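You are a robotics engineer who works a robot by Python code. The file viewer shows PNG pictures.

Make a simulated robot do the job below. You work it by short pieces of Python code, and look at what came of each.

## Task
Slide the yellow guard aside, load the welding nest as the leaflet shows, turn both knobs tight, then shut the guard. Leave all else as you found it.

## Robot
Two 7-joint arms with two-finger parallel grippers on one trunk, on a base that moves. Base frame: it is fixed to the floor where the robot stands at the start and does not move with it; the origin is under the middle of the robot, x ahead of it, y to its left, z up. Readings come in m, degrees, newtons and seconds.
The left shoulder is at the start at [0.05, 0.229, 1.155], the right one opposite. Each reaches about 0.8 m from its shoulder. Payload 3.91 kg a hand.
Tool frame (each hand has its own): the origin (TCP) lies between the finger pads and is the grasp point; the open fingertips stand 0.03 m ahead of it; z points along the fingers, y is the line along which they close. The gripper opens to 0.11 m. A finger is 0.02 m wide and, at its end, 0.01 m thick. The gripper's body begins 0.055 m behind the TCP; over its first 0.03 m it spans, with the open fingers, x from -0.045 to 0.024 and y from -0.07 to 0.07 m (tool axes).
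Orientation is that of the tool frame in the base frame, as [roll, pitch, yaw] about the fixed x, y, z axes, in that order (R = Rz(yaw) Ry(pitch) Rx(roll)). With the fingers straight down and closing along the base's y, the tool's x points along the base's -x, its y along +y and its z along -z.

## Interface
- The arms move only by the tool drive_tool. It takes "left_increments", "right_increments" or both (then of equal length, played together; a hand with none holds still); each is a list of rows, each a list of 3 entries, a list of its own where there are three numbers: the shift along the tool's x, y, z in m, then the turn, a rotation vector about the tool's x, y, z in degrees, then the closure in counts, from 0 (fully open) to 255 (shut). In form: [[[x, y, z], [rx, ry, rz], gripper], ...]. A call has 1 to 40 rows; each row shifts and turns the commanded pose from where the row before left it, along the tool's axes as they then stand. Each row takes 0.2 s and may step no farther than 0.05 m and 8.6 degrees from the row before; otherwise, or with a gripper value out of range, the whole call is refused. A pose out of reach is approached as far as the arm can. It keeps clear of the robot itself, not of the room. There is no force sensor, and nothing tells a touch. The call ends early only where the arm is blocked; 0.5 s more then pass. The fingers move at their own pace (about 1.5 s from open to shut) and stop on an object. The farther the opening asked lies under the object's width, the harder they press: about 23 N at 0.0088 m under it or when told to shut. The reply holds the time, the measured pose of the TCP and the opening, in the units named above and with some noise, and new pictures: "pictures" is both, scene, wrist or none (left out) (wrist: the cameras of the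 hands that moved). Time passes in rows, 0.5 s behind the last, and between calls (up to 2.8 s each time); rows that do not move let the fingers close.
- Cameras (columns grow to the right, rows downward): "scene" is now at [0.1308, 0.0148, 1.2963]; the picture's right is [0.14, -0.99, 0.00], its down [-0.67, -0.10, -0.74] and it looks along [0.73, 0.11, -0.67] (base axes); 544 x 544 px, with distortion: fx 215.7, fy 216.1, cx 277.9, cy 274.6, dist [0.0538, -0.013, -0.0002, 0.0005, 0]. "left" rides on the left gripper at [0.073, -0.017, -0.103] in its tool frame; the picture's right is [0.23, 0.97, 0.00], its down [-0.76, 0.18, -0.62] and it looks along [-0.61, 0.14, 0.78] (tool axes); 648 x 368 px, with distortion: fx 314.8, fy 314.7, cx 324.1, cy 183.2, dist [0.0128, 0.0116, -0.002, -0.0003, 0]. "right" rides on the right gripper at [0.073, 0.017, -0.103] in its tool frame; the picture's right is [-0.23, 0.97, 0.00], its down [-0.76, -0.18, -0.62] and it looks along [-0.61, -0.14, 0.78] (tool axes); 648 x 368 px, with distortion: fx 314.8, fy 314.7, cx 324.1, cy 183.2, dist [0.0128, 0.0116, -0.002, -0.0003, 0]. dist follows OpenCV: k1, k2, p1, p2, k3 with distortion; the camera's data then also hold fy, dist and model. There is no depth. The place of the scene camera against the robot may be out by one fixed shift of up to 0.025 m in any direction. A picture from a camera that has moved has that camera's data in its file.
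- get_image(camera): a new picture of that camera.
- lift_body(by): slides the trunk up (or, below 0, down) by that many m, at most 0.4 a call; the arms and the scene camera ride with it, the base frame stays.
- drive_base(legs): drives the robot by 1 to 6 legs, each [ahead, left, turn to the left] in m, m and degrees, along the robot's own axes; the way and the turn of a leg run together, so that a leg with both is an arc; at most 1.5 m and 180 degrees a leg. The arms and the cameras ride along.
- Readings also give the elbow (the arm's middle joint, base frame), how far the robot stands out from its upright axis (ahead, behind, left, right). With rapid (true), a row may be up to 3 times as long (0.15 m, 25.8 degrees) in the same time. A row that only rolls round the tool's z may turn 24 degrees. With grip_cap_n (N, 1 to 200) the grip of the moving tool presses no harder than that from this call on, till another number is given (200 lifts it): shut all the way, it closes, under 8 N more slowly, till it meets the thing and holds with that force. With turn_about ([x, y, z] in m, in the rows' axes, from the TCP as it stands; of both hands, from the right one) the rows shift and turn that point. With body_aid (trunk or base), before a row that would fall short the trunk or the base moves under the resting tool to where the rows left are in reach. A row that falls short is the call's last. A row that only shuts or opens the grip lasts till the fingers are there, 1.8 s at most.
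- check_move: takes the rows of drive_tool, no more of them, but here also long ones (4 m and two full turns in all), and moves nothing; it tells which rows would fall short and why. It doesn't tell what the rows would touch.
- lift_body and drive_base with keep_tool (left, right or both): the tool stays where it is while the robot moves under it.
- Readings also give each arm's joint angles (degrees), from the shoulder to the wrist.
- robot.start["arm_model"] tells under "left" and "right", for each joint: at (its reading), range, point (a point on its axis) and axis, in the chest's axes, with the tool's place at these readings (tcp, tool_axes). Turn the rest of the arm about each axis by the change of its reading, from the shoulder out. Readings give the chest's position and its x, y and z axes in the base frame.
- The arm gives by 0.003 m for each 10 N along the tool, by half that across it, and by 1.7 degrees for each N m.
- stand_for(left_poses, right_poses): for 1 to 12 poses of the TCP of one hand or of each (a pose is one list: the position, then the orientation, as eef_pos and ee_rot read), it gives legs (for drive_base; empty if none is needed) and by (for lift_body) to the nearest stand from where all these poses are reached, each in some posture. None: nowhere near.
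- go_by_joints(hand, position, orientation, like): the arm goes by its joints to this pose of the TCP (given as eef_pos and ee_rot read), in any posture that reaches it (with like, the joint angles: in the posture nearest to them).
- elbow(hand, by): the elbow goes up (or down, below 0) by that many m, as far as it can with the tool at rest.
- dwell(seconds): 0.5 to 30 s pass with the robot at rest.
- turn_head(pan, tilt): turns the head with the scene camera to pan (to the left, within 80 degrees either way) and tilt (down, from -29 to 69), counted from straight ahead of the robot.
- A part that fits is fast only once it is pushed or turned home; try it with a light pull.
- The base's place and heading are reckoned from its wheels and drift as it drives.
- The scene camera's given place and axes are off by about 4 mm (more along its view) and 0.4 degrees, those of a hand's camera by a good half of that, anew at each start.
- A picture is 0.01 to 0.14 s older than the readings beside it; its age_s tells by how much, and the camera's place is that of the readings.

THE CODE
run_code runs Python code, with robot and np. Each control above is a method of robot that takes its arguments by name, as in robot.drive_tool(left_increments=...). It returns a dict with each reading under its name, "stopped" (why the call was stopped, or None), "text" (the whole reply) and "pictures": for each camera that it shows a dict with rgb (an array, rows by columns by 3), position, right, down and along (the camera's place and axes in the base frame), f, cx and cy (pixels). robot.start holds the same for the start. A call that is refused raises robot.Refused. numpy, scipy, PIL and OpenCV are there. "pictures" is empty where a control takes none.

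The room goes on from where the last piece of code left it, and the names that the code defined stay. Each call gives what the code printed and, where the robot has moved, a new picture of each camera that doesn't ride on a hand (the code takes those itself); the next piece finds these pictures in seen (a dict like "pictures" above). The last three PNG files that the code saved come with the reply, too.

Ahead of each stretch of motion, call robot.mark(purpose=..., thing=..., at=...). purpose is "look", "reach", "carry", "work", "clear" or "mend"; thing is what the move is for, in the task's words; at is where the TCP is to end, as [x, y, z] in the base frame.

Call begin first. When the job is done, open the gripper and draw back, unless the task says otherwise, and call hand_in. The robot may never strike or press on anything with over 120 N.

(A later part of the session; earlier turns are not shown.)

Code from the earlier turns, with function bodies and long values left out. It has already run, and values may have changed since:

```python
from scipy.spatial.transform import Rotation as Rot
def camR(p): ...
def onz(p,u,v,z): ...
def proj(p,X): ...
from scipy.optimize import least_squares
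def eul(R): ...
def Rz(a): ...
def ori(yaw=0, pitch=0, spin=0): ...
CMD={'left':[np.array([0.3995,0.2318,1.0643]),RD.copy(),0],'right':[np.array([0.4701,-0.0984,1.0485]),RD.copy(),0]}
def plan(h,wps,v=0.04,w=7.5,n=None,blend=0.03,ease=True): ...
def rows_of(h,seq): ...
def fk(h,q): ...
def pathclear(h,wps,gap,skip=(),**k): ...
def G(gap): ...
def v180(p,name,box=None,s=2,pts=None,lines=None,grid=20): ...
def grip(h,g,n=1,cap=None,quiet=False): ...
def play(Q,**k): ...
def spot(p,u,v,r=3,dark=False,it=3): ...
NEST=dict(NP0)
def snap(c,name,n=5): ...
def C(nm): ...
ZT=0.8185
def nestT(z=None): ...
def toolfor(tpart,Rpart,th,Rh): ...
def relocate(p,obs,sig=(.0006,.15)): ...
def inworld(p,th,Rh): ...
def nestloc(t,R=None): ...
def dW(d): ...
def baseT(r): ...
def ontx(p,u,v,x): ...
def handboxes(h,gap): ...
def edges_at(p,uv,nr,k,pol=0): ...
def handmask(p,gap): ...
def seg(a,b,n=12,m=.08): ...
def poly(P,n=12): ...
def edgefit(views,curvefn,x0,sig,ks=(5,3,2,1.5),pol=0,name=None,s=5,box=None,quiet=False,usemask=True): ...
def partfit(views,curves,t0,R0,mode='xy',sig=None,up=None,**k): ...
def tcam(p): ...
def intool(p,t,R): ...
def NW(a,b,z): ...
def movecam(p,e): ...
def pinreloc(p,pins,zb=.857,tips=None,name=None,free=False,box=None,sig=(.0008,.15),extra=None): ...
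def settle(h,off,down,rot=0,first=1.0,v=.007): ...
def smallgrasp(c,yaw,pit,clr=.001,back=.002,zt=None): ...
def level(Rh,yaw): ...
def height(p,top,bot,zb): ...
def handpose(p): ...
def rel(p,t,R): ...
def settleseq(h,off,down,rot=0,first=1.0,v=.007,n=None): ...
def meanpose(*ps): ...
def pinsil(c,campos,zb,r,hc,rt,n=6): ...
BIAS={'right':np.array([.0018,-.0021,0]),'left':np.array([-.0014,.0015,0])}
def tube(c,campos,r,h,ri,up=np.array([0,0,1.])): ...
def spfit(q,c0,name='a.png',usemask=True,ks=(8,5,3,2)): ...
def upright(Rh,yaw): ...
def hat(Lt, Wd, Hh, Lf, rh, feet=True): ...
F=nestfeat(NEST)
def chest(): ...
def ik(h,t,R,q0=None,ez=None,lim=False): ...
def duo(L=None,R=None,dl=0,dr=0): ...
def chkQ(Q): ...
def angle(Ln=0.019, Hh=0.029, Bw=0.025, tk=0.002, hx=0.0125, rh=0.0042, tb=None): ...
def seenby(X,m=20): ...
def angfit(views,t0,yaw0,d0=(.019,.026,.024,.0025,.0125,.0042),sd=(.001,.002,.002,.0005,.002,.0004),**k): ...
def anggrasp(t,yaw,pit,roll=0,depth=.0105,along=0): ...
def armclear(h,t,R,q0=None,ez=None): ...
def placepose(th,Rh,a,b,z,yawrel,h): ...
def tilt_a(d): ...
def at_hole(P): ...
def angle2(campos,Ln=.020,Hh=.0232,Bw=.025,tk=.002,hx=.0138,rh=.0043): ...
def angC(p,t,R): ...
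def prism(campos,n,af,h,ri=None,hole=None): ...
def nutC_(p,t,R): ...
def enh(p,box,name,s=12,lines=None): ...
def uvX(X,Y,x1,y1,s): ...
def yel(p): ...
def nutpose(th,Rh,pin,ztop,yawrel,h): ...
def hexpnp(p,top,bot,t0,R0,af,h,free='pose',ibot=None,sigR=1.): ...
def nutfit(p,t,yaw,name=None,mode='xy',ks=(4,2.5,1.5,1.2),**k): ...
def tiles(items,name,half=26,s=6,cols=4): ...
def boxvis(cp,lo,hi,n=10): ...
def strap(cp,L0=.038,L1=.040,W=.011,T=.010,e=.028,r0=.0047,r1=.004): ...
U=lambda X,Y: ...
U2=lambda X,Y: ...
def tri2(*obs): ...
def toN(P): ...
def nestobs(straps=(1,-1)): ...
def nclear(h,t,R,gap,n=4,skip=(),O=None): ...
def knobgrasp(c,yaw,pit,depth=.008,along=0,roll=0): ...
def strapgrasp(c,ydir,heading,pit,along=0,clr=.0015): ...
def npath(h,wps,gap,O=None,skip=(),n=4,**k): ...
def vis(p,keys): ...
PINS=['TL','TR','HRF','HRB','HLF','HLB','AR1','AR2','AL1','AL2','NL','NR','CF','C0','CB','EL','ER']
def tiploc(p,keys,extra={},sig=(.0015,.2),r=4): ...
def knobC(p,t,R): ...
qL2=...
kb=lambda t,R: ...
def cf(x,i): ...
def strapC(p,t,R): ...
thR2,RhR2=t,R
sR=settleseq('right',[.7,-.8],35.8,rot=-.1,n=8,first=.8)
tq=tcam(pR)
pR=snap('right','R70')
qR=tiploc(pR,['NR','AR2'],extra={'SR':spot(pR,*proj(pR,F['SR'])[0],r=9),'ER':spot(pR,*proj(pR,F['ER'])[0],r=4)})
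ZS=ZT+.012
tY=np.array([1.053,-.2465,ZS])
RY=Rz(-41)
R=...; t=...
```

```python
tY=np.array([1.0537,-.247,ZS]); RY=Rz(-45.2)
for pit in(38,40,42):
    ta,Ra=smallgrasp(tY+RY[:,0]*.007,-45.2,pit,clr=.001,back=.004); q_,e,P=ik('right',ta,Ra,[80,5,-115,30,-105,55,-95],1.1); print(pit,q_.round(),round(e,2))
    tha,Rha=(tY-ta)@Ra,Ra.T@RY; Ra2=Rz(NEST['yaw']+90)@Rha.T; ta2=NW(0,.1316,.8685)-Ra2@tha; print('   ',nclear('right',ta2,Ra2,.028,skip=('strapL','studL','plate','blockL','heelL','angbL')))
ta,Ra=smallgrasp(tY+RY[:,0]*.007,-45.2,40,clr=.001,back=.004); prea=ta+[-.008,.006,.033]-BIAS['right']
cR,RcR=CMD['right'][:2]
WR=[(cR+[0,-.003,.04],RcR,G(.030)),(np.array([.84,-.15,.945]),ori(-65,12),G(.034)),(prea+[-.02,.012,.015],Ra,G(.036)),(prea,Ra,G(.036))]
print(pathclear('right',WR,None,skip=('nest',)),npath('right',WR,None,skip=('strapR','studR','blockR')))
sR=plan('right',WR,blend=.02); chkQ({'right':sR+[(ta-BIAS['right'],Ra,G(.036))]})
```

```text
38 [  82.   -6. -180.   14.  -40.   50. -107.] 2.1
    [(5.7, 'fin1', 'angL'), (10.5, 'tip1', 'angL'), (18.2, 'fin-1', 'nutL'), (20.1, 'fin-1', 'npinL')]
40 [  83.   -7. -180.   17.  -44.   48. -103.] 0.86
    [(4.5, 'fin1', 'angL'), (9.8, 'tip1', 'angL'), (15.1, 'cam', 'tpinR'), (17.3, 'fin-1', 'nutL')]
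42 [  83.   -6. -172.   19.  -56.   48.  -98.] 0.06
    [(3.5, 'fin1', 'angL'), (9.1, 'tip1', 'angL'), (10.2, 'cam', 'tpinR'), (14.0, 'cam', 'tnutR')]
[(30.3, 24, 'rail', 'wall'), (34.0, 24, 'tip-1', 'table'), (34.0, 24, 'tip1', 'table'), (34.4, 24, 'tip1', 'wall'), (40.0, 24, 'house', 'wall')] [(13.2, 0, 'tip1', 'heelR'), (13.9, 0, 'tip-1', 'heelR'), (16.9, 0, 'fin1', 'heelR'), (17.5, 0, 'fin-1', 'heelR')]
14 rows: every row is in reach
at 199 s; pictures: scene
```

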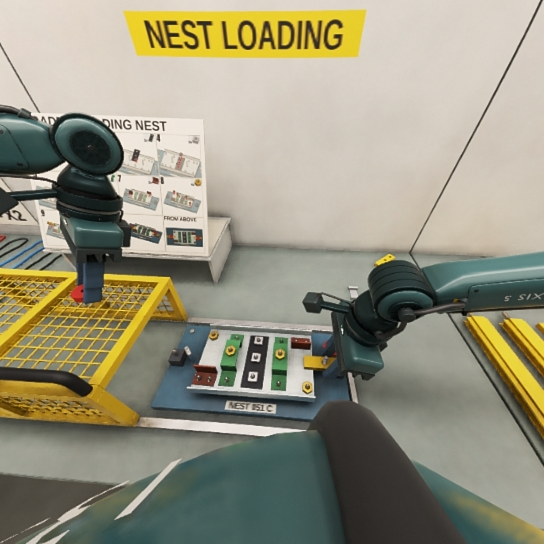

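```python
chkQ({'right':sR+[(ta+[.004,0,-.002],Ra,G(.036))]})
robot.mark(purpose='reach',thing='second yellow clamp strap',at=prea.tolist())
play({'right':sR})
pR=snap('right','R71')
tY,RY=partfit([pR],strapC(pR,tY,RY),tY,RY,'xy',ks=(6,4,2.5,1.5)); tY,RY=partfit([pR],strapC(pR,tY,RY),tY,RY,'flat',ks=(2,1.5,1.2),name='a.png')
```

```text
14 rows: right hand would fall short: row 14 (row 14: the arm is stretched; short by 0.01 m and 0.0 degrees; the last pose is in reach with the trunk moved by -0.05 m; with body_aid the robot looks for a place from which the rows are in reach)
t=202.2 stop=None chest=[0.3262, 0.0007, 1.1546] tilt=[0.01 0.  ]
 l: [0.6624, 0.3461, 1.0346] [179.9, -27.0, 141.8] gap 0.0325 err [-2.6  1.1 -0.4] [-0.1  0.1 -0.3] q [120, 63, -116, 114, 107, -112, 10]
 r: [1.0394, -0.2348, 0.8831] [179.6, 39.7, 134.6] gap 0.0358 err [ 1.8 -0.7  1.2] [ 0.4 -0.   0.1] q [86, 7, -122, 34, -107, 61, -92]
edgefit n=130 med 0.16 px, within .6: 100%
part [ 1.0527 -0.2471  0.8305] [0.0, 0.0, -44.94]
edgefit n=131 med 0.14 px, within .6: 100%
part [ 1.0528 -0.2473  0.8303] [0.0, 0.0, -44.89]
at 202 s; pictures: scene, a.png
```

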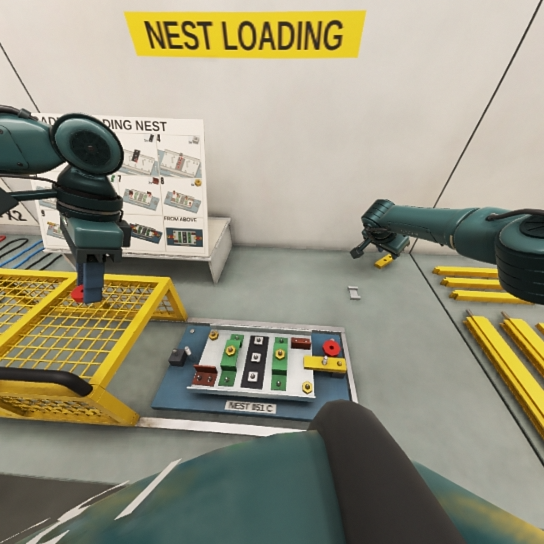

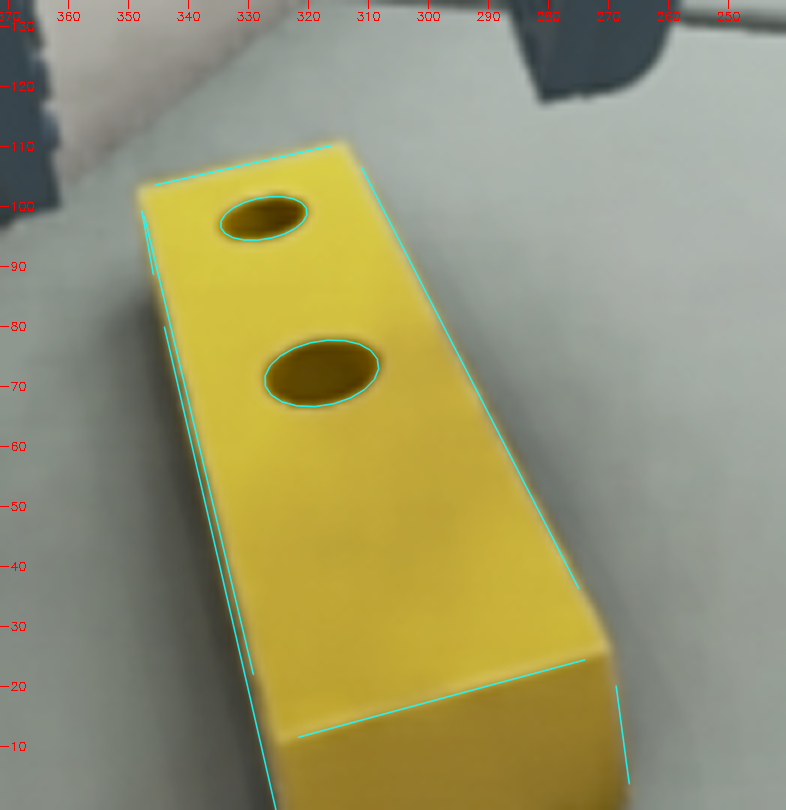

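```python
ta,Ra=smallgrasp(tY+RY[:,0]*.0065,-44.9,40,clr=.0015,back=.004); tc,Rc=rel(pR,ta,Ra)
sR=plan('right',[(tc,Rc,G(.031))],v=.012); Q={'right':sR+[(tc,Rc,G(.031)),(tc,Rc,255)]}
r=robot.check_move(right_increments=rows_of('right',Q['right'])); print(r['text'])
if 'every row' in r['text']:
    robot.mark(purpose='reach',thing='second yellow clamp strap',at=tc.tolist())
    play(Q); pR=snap('right','R72')
    t,R=partfit([pR],strapC(pR,tY,RY),tY,RY,'flat',ks=(5,3,2,1.5,1.2),name='a.png'); thR,RhR=intool(pR,t,R); print(thR.round(4),eul(RhR))
```

```text
every row is in reach
t=203.8 stop=None chest=[0.3259, 0.0009, 1.1546] tilt=[-0.02  0.01]
 l: [0.6621, 0.3463, 1.0346] [179.9, -27.0, 141.8] gap 0.0325 err [-2.9  1.3 -0.4] [-0.1  0.1 -0.3] q [120, 63, -117, 114, 107, -112, 10]
 r: [1.0462, -0.2428, 0.8497] [179.9, 40.1, 135.1] gap 0.022 err [ 1.4 -2.5  0.2] [ 0.4 -0.1  0.1] q [80, 2, -121, 19, -106, 56, -99]
edgefit n=97 med 0.13 px, within .6: 93%
part [ 1.054  -0.2503  0.831 ] [0.0, 0.0, -44.78]
[ 0.0039 -0.0004  0.0215] [179.92, -40.12, 179.97]
at 204 s; pictures: scene, a.png
```

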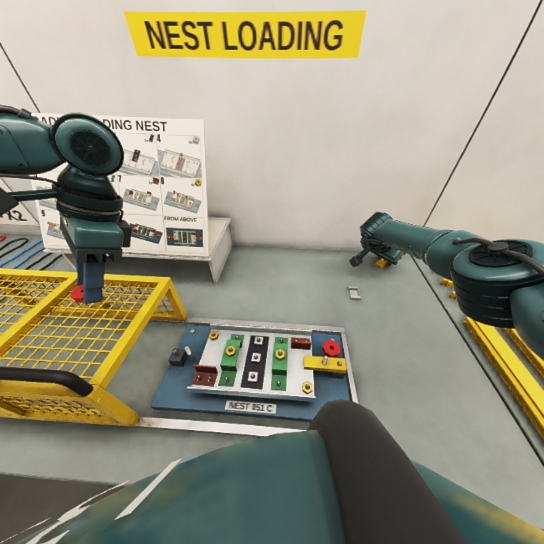

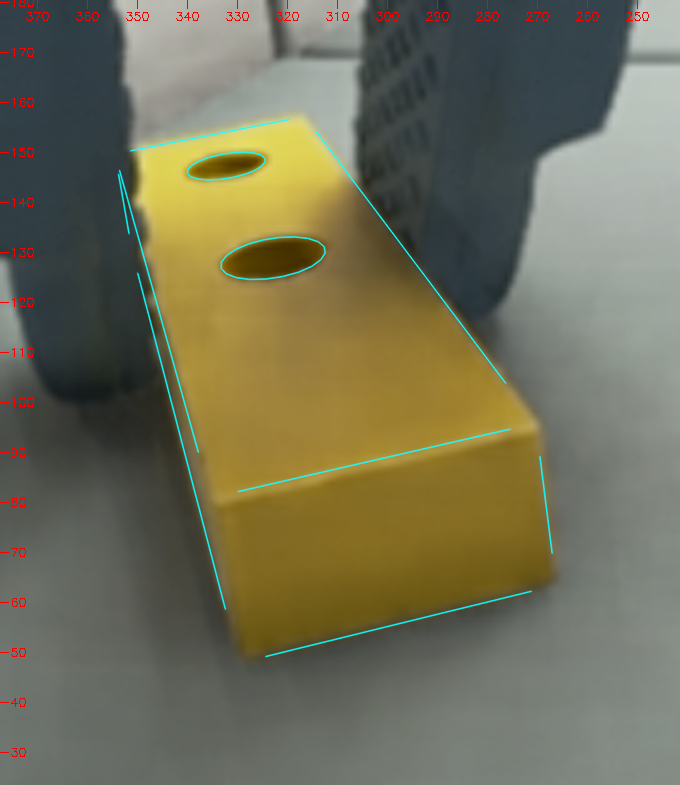

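```python
Rw=Rz(NEST['yaw']+90)@RhR.T; tw=np.r_[F['SL'][:2],.9045]-Rw@thR-BIAS['right']
cR,RcR=CMD['right'][:2]
WR=[(cR+[-.015,.008,.04],RcR,255),(np.array([.88,-.08,.955]),Rz(-90)@Rw,255),(np.array([.73,.11,.965]),Rz(-42)@Rw,255),(tw+[.008,-.02,.03],Rz(-8)@Rw,255),(tw,Rw,255)]
print(pathclear('right',WR,.022,skip=('nest',)),npath('right',WR,.022,skip=('strapL',)))
sR=plan('right',WR,w=8,blend=.02)
cor=np.array([[sx,sy*.011,z] for sx in(-.038,.04) for sy in(1,-1) for z in(0,-.012)])
print([(toN((cor@RhR.T+thR)@R.T+t)[:,1].max().round(3),toN((cor@RhR.T+thR)@R.T+t)[:,2].min().round(3)) for t,R,g in sR[-7:]])
chkQ({'right':sR+[(tw-[0,0,z],Rw,255) for z in(.01,.02,.036)]})
```

```text
[(10.6, 0, 'tip1', 'table'), (10.8, 0, 'tip-1', 'table'), (27.0, 0, 'rail', 'wall'), (30.5, 0, 'fin1', 'table'), (30.7, 0, 'fin-1', 'table')] [(9.0, 69, 'tip-1', 'studL'), (9.6, 69, 'tip1', 'studL'), (27.1, 69, 'tip1', 'angL'), (30.0, 69, 'fin-1', 'studL')]
[(np.float64(0.056), np.float64(0.934)), (np.float64(0.081), np.float64(0.932)), (np.float64(0.103), np.float64(0.929)), (np.float64(0.124), np.float64(0.926)), (np.float64(0.144), np.float64(0.924)), (np.float64(0.163), np.float64(0.907)), (np.float64(0.173), np.float64(0.892))]
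23 rows: every row is in reach
at 204 s; pictures: scene
```

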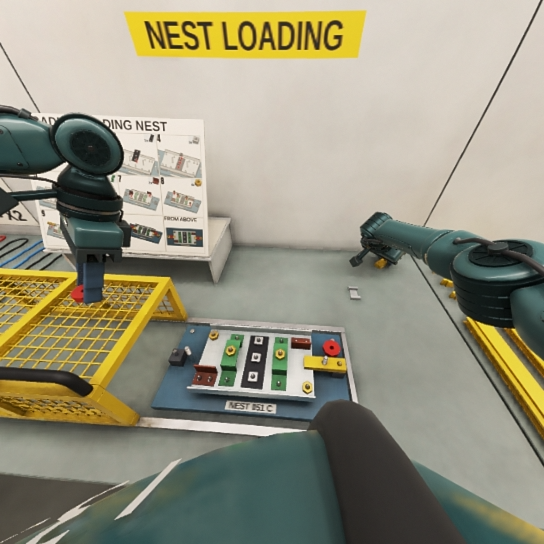

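```python
robot.mark(purpose='carry',thing='second yellow clamp strap',at=tw.tolist())
play({'right':sR})
pR=snap('right','R73')
tq=tcam(pR); t,R=partfit([tq],strapC(tq,thR,RhR),thR,RhR,'full',up=True,sig=[.001,.001,.001,.02,.02,.02],ks=(3,2,1.5,1.2),name='b.png'); print((t-thR)*1000); thR2,RhR2=t,R
v180(pR,'a.png',(130,0,520,240),3,pts=[F[k] for k in PINS+['SL']]); print(vis(pR,PINS))
```

```text
t=208.3 stop=None chest=[0.3259, 0.0009, 1.1545] tilt=[-0.02  0.01]
 l: [0.6621, 0.3462, 1.0348] [179.9, -26.9, 141.8] gap 0.0325 err [-2.9  1.2 -0.2] [-0.1  0.  -0.3] q [120, 63, -116, 114, 107, -112, 10]
 r: [0.6432, 0.2073, 0.9268] [179.7, 40.5, -86.5] gap 0.022 err [ 3.2 -2.6  3.4] [ 0.4  0.2 -0.1] q [108, -9, -122, 100, -86, 14, -165]
edgefit n=99 med 0.11 px, within .6: 100%
part [ 0.0038 -0.0004  0.0221] [-179.97, -39.72, 179.74]
[-0.14418698 -0.03837282  0.66707874]
['NL', 'EL']
at 208 s; pictures: scene, b.png, a.png
```

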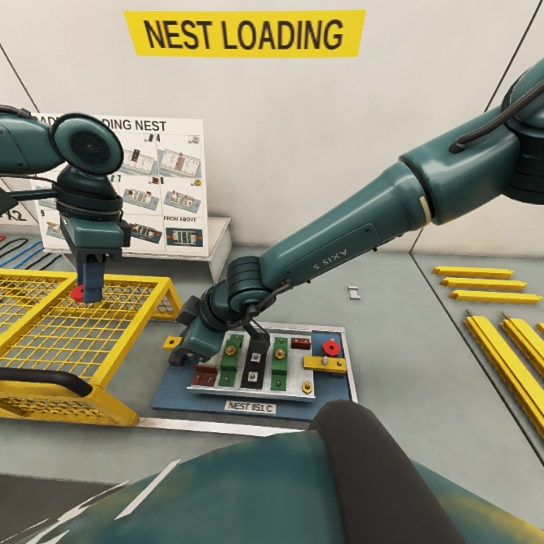

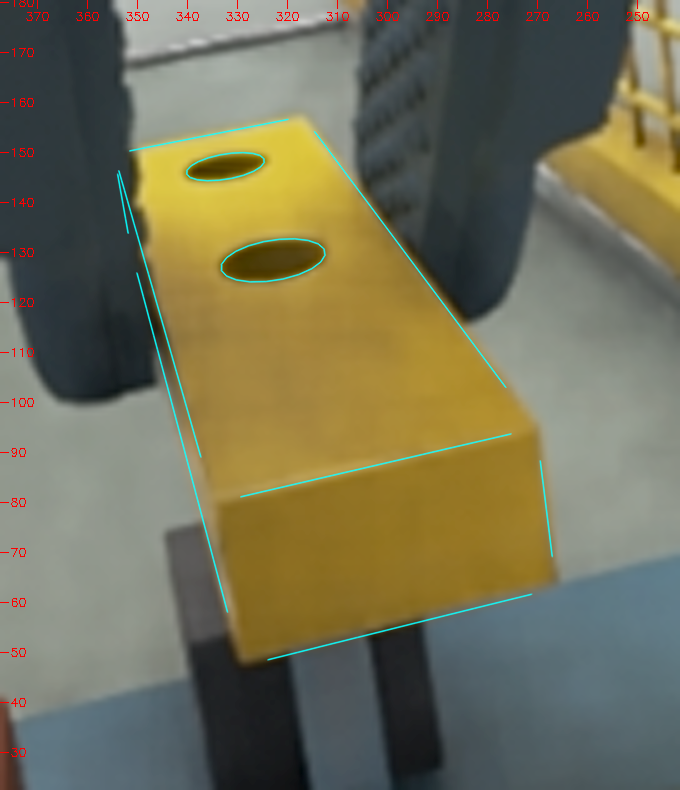

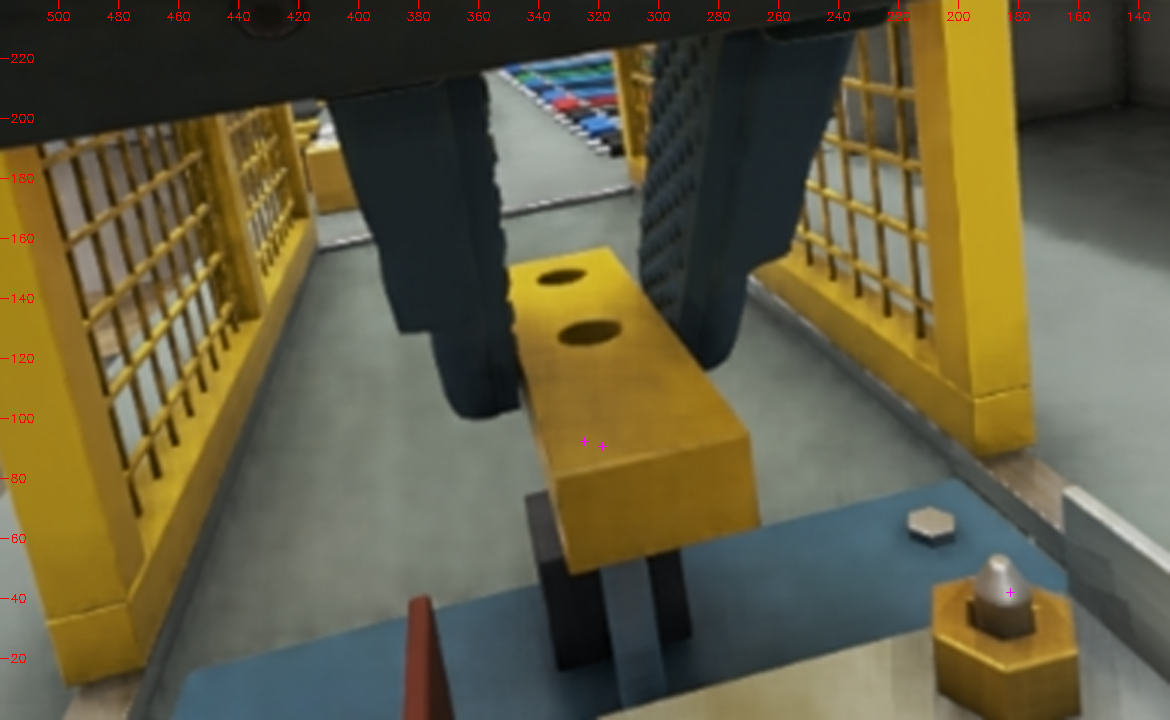

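```python
pL=snap('left','L56',n=8)
t,R=inworld(pR,thR2,RhR2); print(nestloc(t,R@Rz(-90)))
v180(pL,'a.png',(60,110,260,250),6,pts=[F[k] for k in PINS+['SL']],lines=[c@R.T+t for c in strapC(pL,t,R)],grid=10)
v180(C('L55'),'b.png',(60,110,260,250),6,pts=[F[k] for k in PINS+['SL']],grid=10)
print(handpose(pR)[0].round(4),pR['r']['right_eef_pos'],(fk('right',pR['r']['right_joint angles'])[0]@chest()[1].T+chest()[0]).round(4),CMD['right'][0].round(4))
enh(pR,(140,0,420,110),'c.png',5)
```

```text
(array([  0.75, 130.63,  53.54]), array([0.77, 0.1 , 0.06]))
[0.6428 0.2075 0.926 ] [0.6432, 0.2073, 0.9268] [0.642  0.2068 0.9258] [0.64   0.2099 0.9234]
at 208 s; pictures: a.png, b.png, c.png
```

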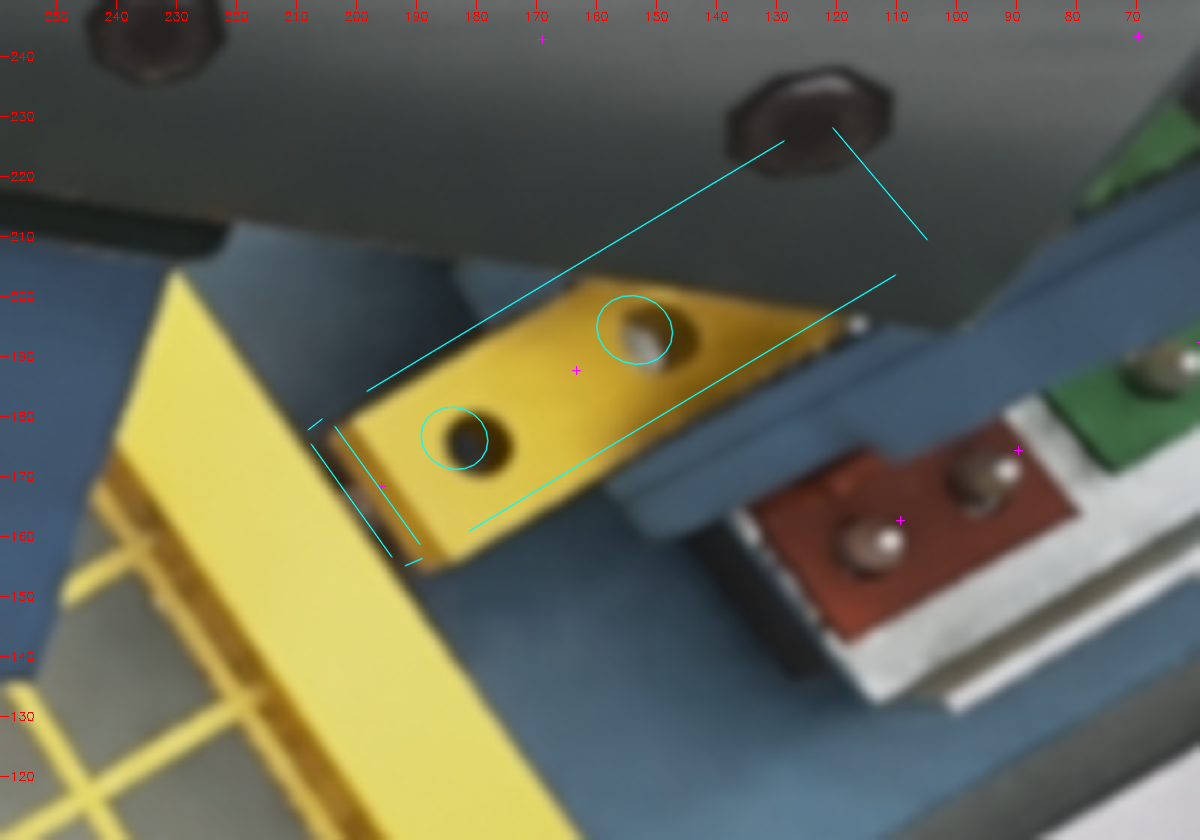

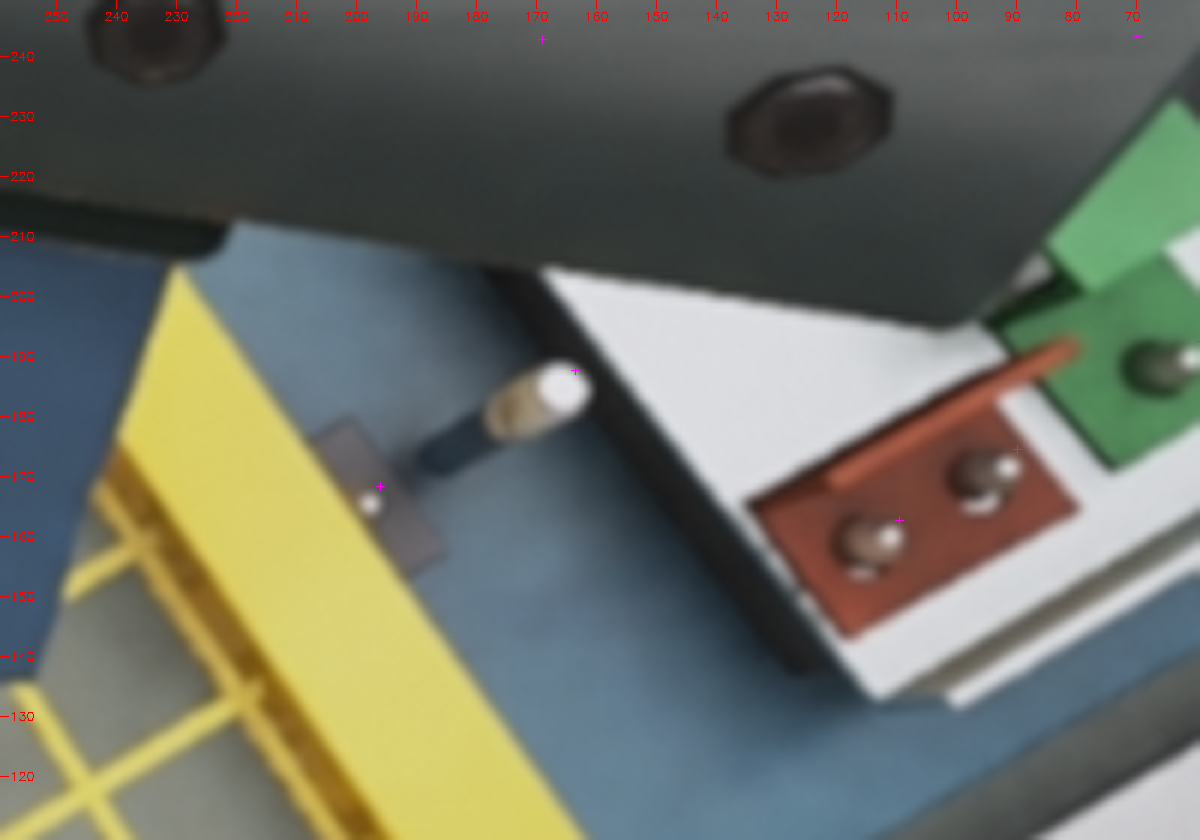

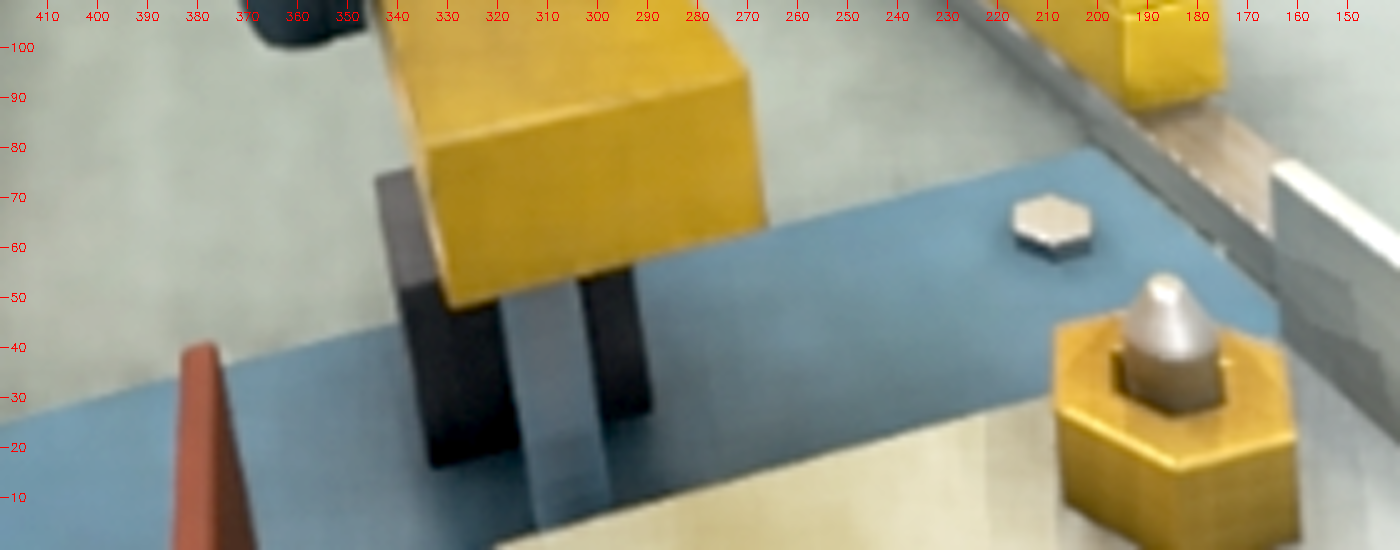

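```python
p55=C('L55')
oL={'AL2':spot(pL,111,159.3),'AL1':spot(pL,91.5,171),'HLF':spot(pL,61,189)}
o55={'AL2':spot(p55,111,159.7),'AL1':spot(p55,91.5,171.5),'SL':spot(p55,165.5,185,r=6),'EL':spot(p55,197.8,165.5)}
sft=np.mean([np.array(oL[k])-o55[k] for k in('AL1','AL2')],0); print(sft)
oL['SL']=tuple(np.array(o55['SL'])+sft); oL['EL']=tuple(np.array(o55['EL'])+sft)
qL=relocate(pL,oL,sig=(.002,.3))
ts,Rs=inworld(pR,(thR+thR2)/2,RhR2)
# block corners in the nest frame from the top view
blk=[nestloc(onz(qL2,*uvX(X,Y,460,230,4),.8564)) for X,Y in((643,533),(768,748),(463,653))]; print(blk)
def mv(p,e):
    R=camR(p); q=dict(p); q['position']=np.array(p['position'])+R@e[:3]; q['right'],q['down'],q['along']=(R@Rot.from_rotvec(e[3:]).as_matrix()).T; return q
Ur=lambda X,Y:np.array(uvX(X,Y,420,110,5))
def linedist(q,A,B,uv):
    a,b=proj(q,np.array([A,B])); d=(b-a)/np.linalg.norm(b-a); w=uv-a; return d[0]*w[1]-d[1]*w[0]
def resid(e,useL=True):
    q=mv(pR,e); t,R=inworld(q,(thR+thR2)/2,RhR2); r=[]
    r+=list((proj(q,F['NL'])[0]-Ur(1164,283))/.5)
    r+=list((proj(q,NW(-.0123,.1715,.8564))[0]-Ur(376,180))/1.0)+list((proj(q,NW(-.0123,.148,.8564))[0]-Ur(399,288))/1.0)
    r+=[linedist(q,NW(0,.1316,.84),NW(0,.1316,.87),Ur(X,Y))/.4 for X,Y in((542,310),(574,500))]
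    r+=[linedist(q,NW(-.01,.1097,.8565),NW(.04,.1097,.8565),Ur(X,Y))/1.0 for X,Y in((520,540),(1040,402))]
    if useL: r+=list((proj(qL,t)[0]-[149.4,193])/.4)+list((proj(qL,t+R[:,0]*.028)[0]-[179.6,175.5])/.4)
    return np.r_[r,e[:3]/.003,e[3:]/np.radians(.4)]
for useL in(False,True):
    f=least_squares(resid,np.zeros(6),x_scale=.001,args=(useL,)); qR=mv(pR,f.x); t,R=inworld(qR,(thR+thR2)/2,RhR2)
    print(useL,(camR(pR)@f.x[:3]*1000).round(1),np.degrees(f.x[3:]).round(2),f.fun[:-6].round(1),nestloc(t,R@Rz(-90)))
v180(qL,'a.png',(130,150,220,215),12,lines=[c@R.T+t for c in strapC(qL,t,R)],grid=10)
```

```text
[ 0.115 -0.5  ]
reloc [ 0.9 -3.  -0.3] [-0.19  0.05  0.02] res [ 0.  -0.  -0.1  0.   0.2 -0.1 -0.4  0.1  0.1 -0. ]
[array([ 12.82, 147.24,   3.2 ]), array([-12.43, 147.74,   3.2 ]), array([ 12.36, 171.05,   3.2 ])]
False [-0.5 -3.3 -2.3] [-0.11 -0.12  0.27] [-0.3 -0.5 -0.4  0.7 -0.9 -0.1  0.2  0.4 -0.2  0.9] (array([  0.27, 127.21,  51.73]), array([ 0.9 ,  0.31, -0.12]))
True [-2.1 -5.2 -1.5] [-0.42 -0.44  0.04] [ 1.9 -0.8 -0.7 -0.  -1.4 -0.6 -0.9 -0.1  0.1  1.1  0.5 -0.2  0.5 -1. ] (array([ -0.43, 125.43,  53.06]), array([ 1.1 , -0.02, -0.43]))
at 208 s; pictures: a.png
```

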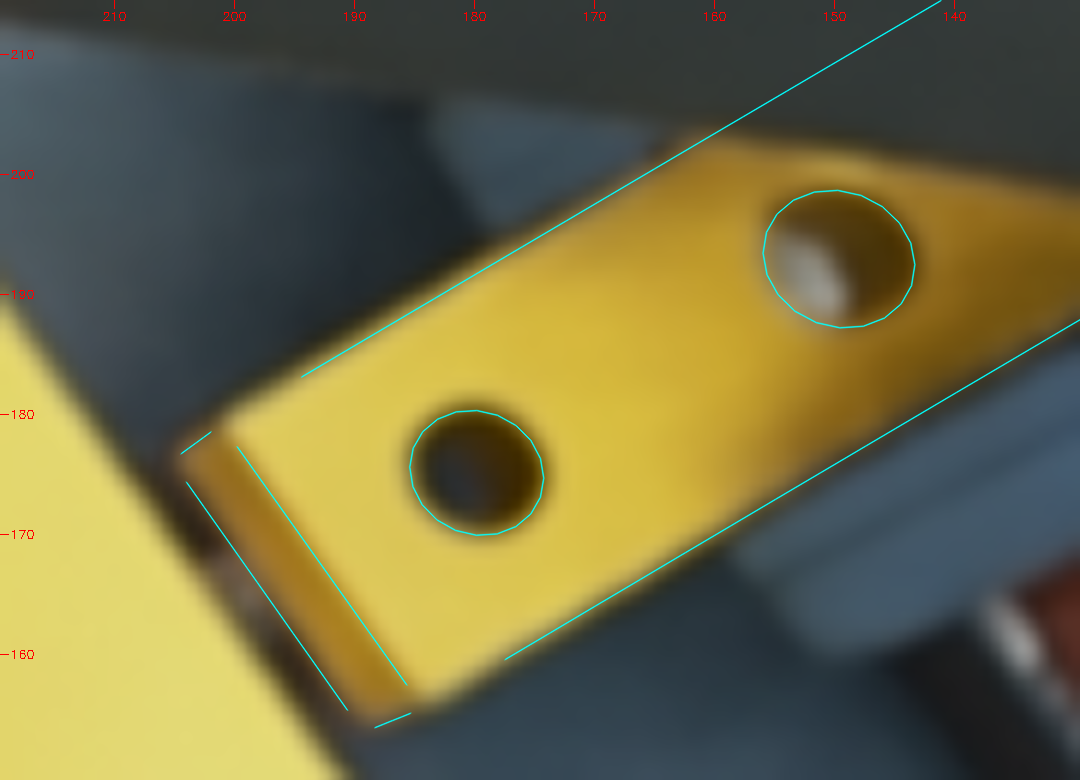

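```python
c=CMD['right'][0]+dW([0,5.3,-2.2]); Rc=Rz(.2)@CMD['right'][1]
Q={'right':[((c+CMD['right'][0])/2,Rc,255),(c,Rc,255)]}
robot.mark(purpose='carry',thing='second yellow clamp strap',at=c.tolist())
play(Q)
pR=snap('right','R74'); pL=snap('left','L57',n=8)
v180(pL,'a.png',(130,145,220,210),12,grid=10); enh(pR,(140,0,420,110),'c.png',5)
```

```text
t=209.0 stop=None chest=[0.3263, 0.001, 1.155] tilt=[0.01 0.  ]
 l: [0.6625, 0.3461, 1.0347] [179.9, -27.0, 141.8] gap 0.0325 err [-2.5  1.1 -0.3] [-0.1  0.1 -0.3] q [120, 63, -117, 114, 106, -112, 10]
 r: [0.6424, 0.2137, 0.9216] [179.7, 40.5, -86.5] gap 0.022 err [ 2.7 -1.4  0.4] [ 0.4  0.2 -0.3] q [106, -8, -120, 99, -89, 17, -165]
at 209 s; pictures: scene, a.png, c.png
```

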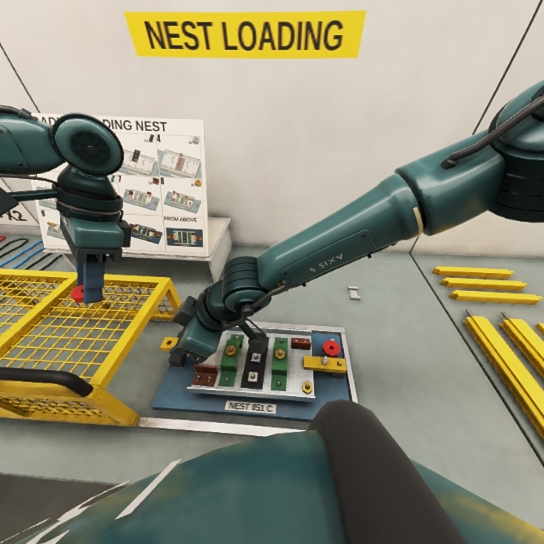

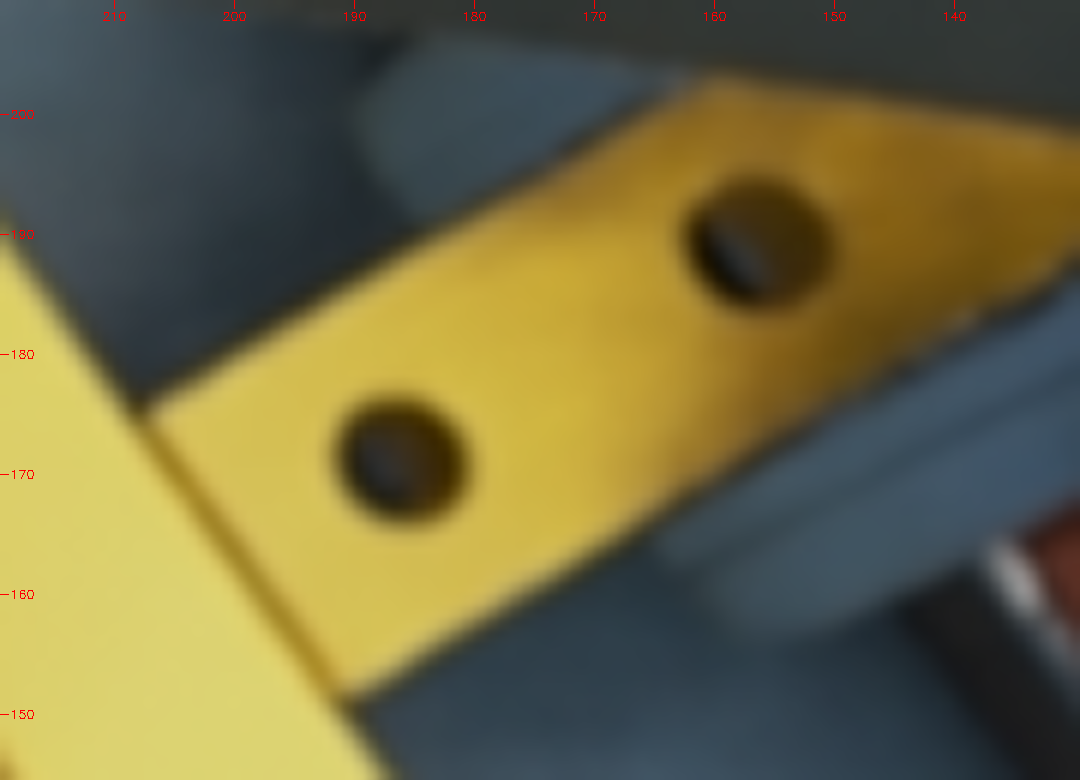

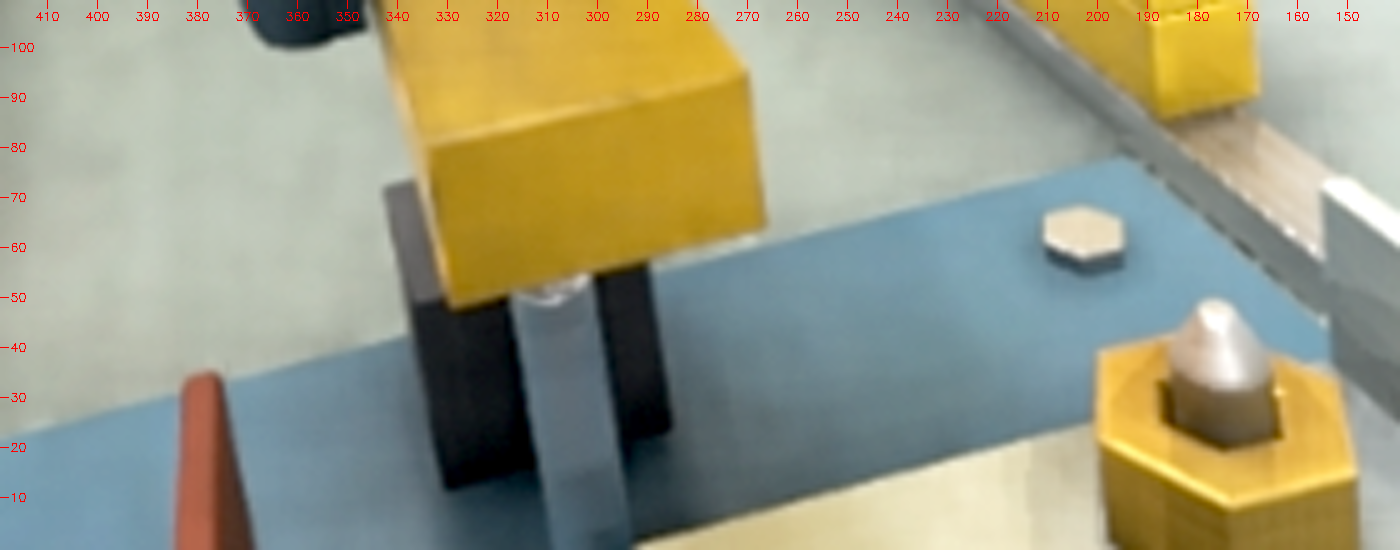

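```python
oL2={'AL2':spot(pL,111,159.3),'AL1':spot(pL,91.5,171),'HLF':spot(pL,61,189)}
sft=np.mean([np.array(oL2[k])-o55[k] for k in('AL1','AL2')],0); print(sft)
oL2['SL']=tuple(np.array(o55['SL'])+sft); oL2['EL']=tuple(np.array(o55['EL'])+sft); qL=relocate(pL,oL2,sig=(.002,.3))
h1,h2=uvX(758,243,220,210,12),uvX(402,461,220,210,12)
def resid(e,useL=True):
    q=mv(pR,e); t,R=inworld(q,(thR+thR2)/2+e[6]*np.array([-.49,-.12,.87]),RhR2); r=[]
    r+=list((proj(q,F['NL'])[0]-Ur(1214,308))/.5)
    r+=list((proj(q,NW(-.0124,.1713,.8564))[0]-Ur(384,190))/1.0)+list((proj(q,NW(-.0124,.1477,.8564))[0]-Ur(410,303))/1.0)
    r+=[linedist(q,NW(0,.1316,.84),NW(0,.1316,.87),Ur(X,Y))/.4 for X,Y in((557,320),(590,520))]
    r+=[linedist(q,NW(-.01,.1097,.8565),NW(.04,.1097,.8565),Ur(X,Y))/1.0 for X,Y in((660,540),(1090,424))]
    if useL: r+=list((proj(qL,t)[0]-h1)/.4)+list((proj(qL,t+R[:,0]*.028)[0]-h2)/.4)
    return np.r_[r,e[:3]/.003,e[3:6]/np.radians(.4),e[6]/.0007]
def mv(p,e):
    R=camR(p); q=dict(p); q['position']=np.array(p['position'])+R@e[:3]; q['right'],q['down'],q['along']=(R@Rot.from_rotvec(e[3:6]).as_matrix()).T; return q
for useL in(False,True):
    f=least_squares(resid,np.zeros(7),x_scale=.001,args=(useL,)); qR=mv(pR,f.x); t,R=inworld(qR,(thR+thR2)/2+f.x[6]*np.array([-.49,-.12,.87]),RhR2)
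    print(useL,(camR(pR)@f.x[:3]*1000).round(1),np.degrees(f.x[3:6]).round(2),(f.x[6]*1000).round(1),f.fun[:-7].round(1),nestloc(t,R@Rz(-90)))
for z in(.9005,.902,.9035): print(z,nestloc(onz(qL,*h1,z)),nestloc(onz(qL,*h2,z+.0003)))
```

```text
[ 0.355 -0.24 ]
reloc [ 0.5 -2.8 -0.2] [-0.18  0.01  0.02] res [ 0.1 -0.  -0.  -0.   0.1 -0.  -0.4  0.1  0.1 -0. ]
False [-0.7 -3.   0. ] [-0.04 -0.03  0.13] 0.0 [-0.3 -0.2 -0.4  0.6 -0.6 -0.6  0.3  0.3  0.1  0.7] (array([ -0.33, 132.76,  50.18]), array([0.8 , 0.3 , 0.04]))
True [-1.1 -3.9  0.3] [-0.19 -0.09  0.08] -1.4 [ 0.9 -0.4 -0.6  0.2 -0.9 -0.9 -0.1  0.1  0.2  0.8 -0.  -0.8  0.4 -0.2] (array([ -0.71, 130.72,  51.23]), array([ 0.93,  0.21, -0.02]))
0.9005 [ -0.56 128.71  47.3 ] [ -0.77 157.07  47.6 ]
0.902 [ -0.54 129.42  48.8 ] [ -0.75 157.62  49.1 ]
0.9035 [ -0.52 130.13  50.3 ] [ -0.73 158.17  50.6 ]
at 209 s; pictures: none, as the robot has not moved
```

```python
sR=settleseq('right',[-.6,-.5],10,n=4,first=.8)
robot.mark(purpose='carry',thing='second yellow clamp strap',at=(sR[-1][0]-[0,0,.025]).tolist())
play({'right':sR})
pR=snap('right','R75'); pL=snap('left','L58')
v180(pL,'a.png',(130,145,220,210),12,grid=10); enh(pR,(140,0,420,170),'c.png',4)
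```

```text
t=210.3 stop=None chest=[0.3262, 0.001, 1.1549] tilt=[0.01 0.  ]
 l: [0.6623, 0.3461, 1.0346] [179.9, -27.0, 141.8] gap 0.0325 err [-2.7  1.1 -0.4] [-0.1  0.1 -0.3] q [120, 63, -117, 114, 107, -112, 10]
 r: [0.6427, 0.2142, 0.9133] [179.7, 40.5, -86.6] gap 0.022 err [ 2.5 -1.5  2.1] [ 0.4  0.2 -0.4] q [105, -9, -121, 98, -90, 16, -163]
at 210 s; pictures: scene, a.png, c.png
```

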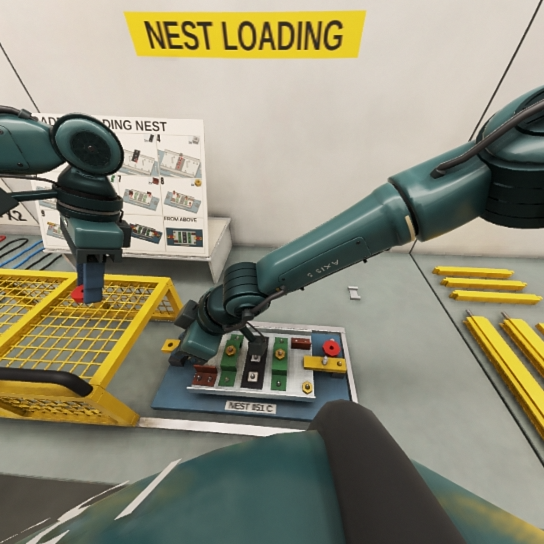

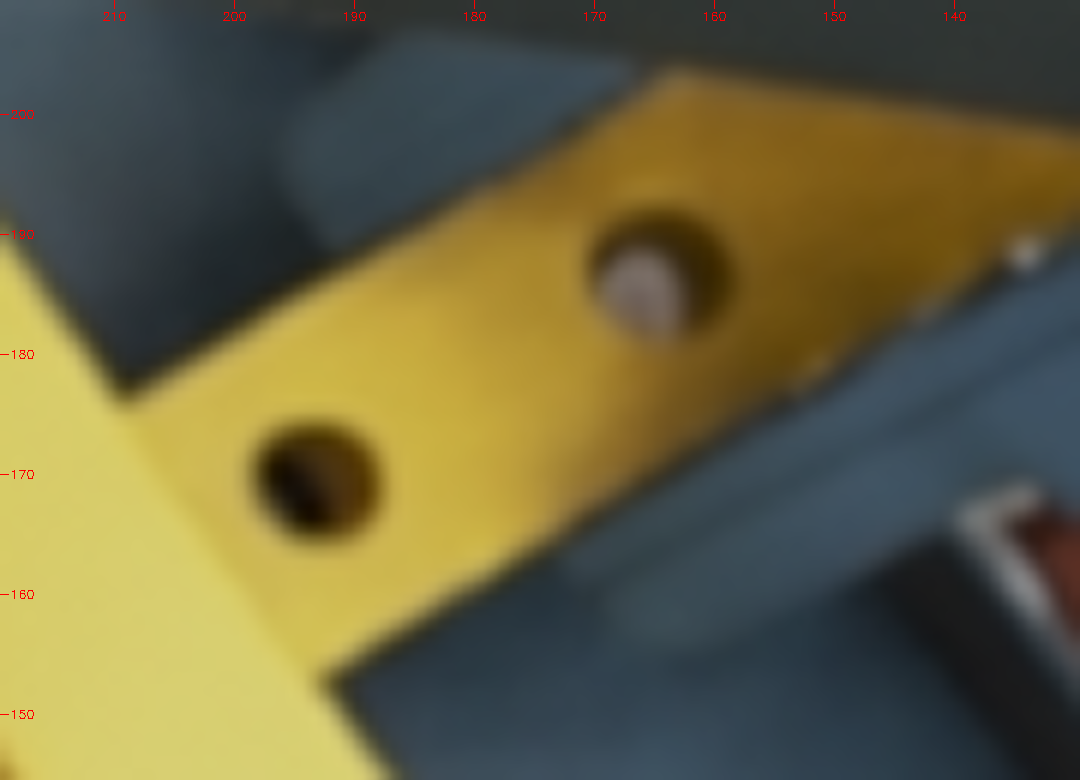

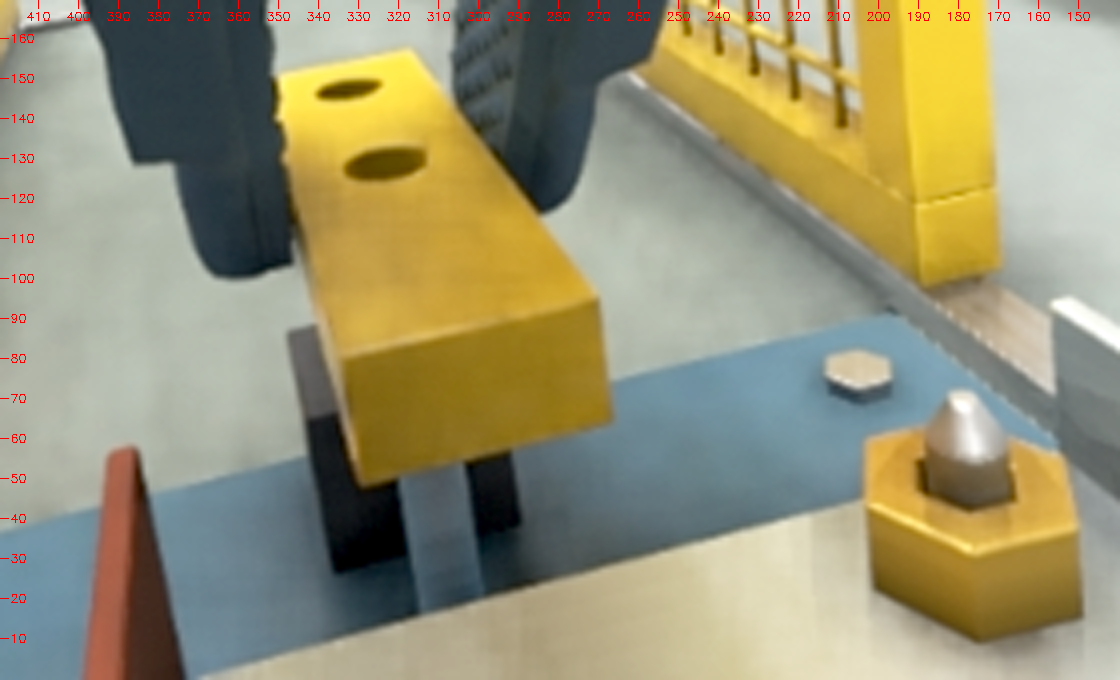

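```python
sR=settleseq('right',[0,0],25.2,n=5,first=3)
r=robot.check_move(right_increments=rows_of('right',sR)); print(r['text']); assert 'every row' in r['text']
play({'right':sR})
pR=snap('right','R76'); pL=snap('left','L59')
v180(pL,'a.png',(110,135,220,215),10,grid=10); enh(pR,(140,20,420,200),'c.png',4)
```

```text
every row is in reach
t=211.6 stop=None chest=[0.3261, 0.0009, 1.1549] tilt=[ 0.   -0.01]
 l: [0.6623, 0.3461, 1.0347] [179.9, -27.0, 141.8] gap 0.0325 err [-2.7  1.1 -0.3] [-0.1  0.1 -0.3] q [120, 63, -117, 114, 107, -112, 10]
 r: [0.6423, 0.2139, 0.8893] [179.7, 40.5, -86.5] gap 0.022 err [ 2.1 -1.8  3.3] [ 0.4  0.2 -0.3] q [102, -10, -123, 96, -96, 14, -159]
at 212 s; pictures: scene, a.png, c.png
```

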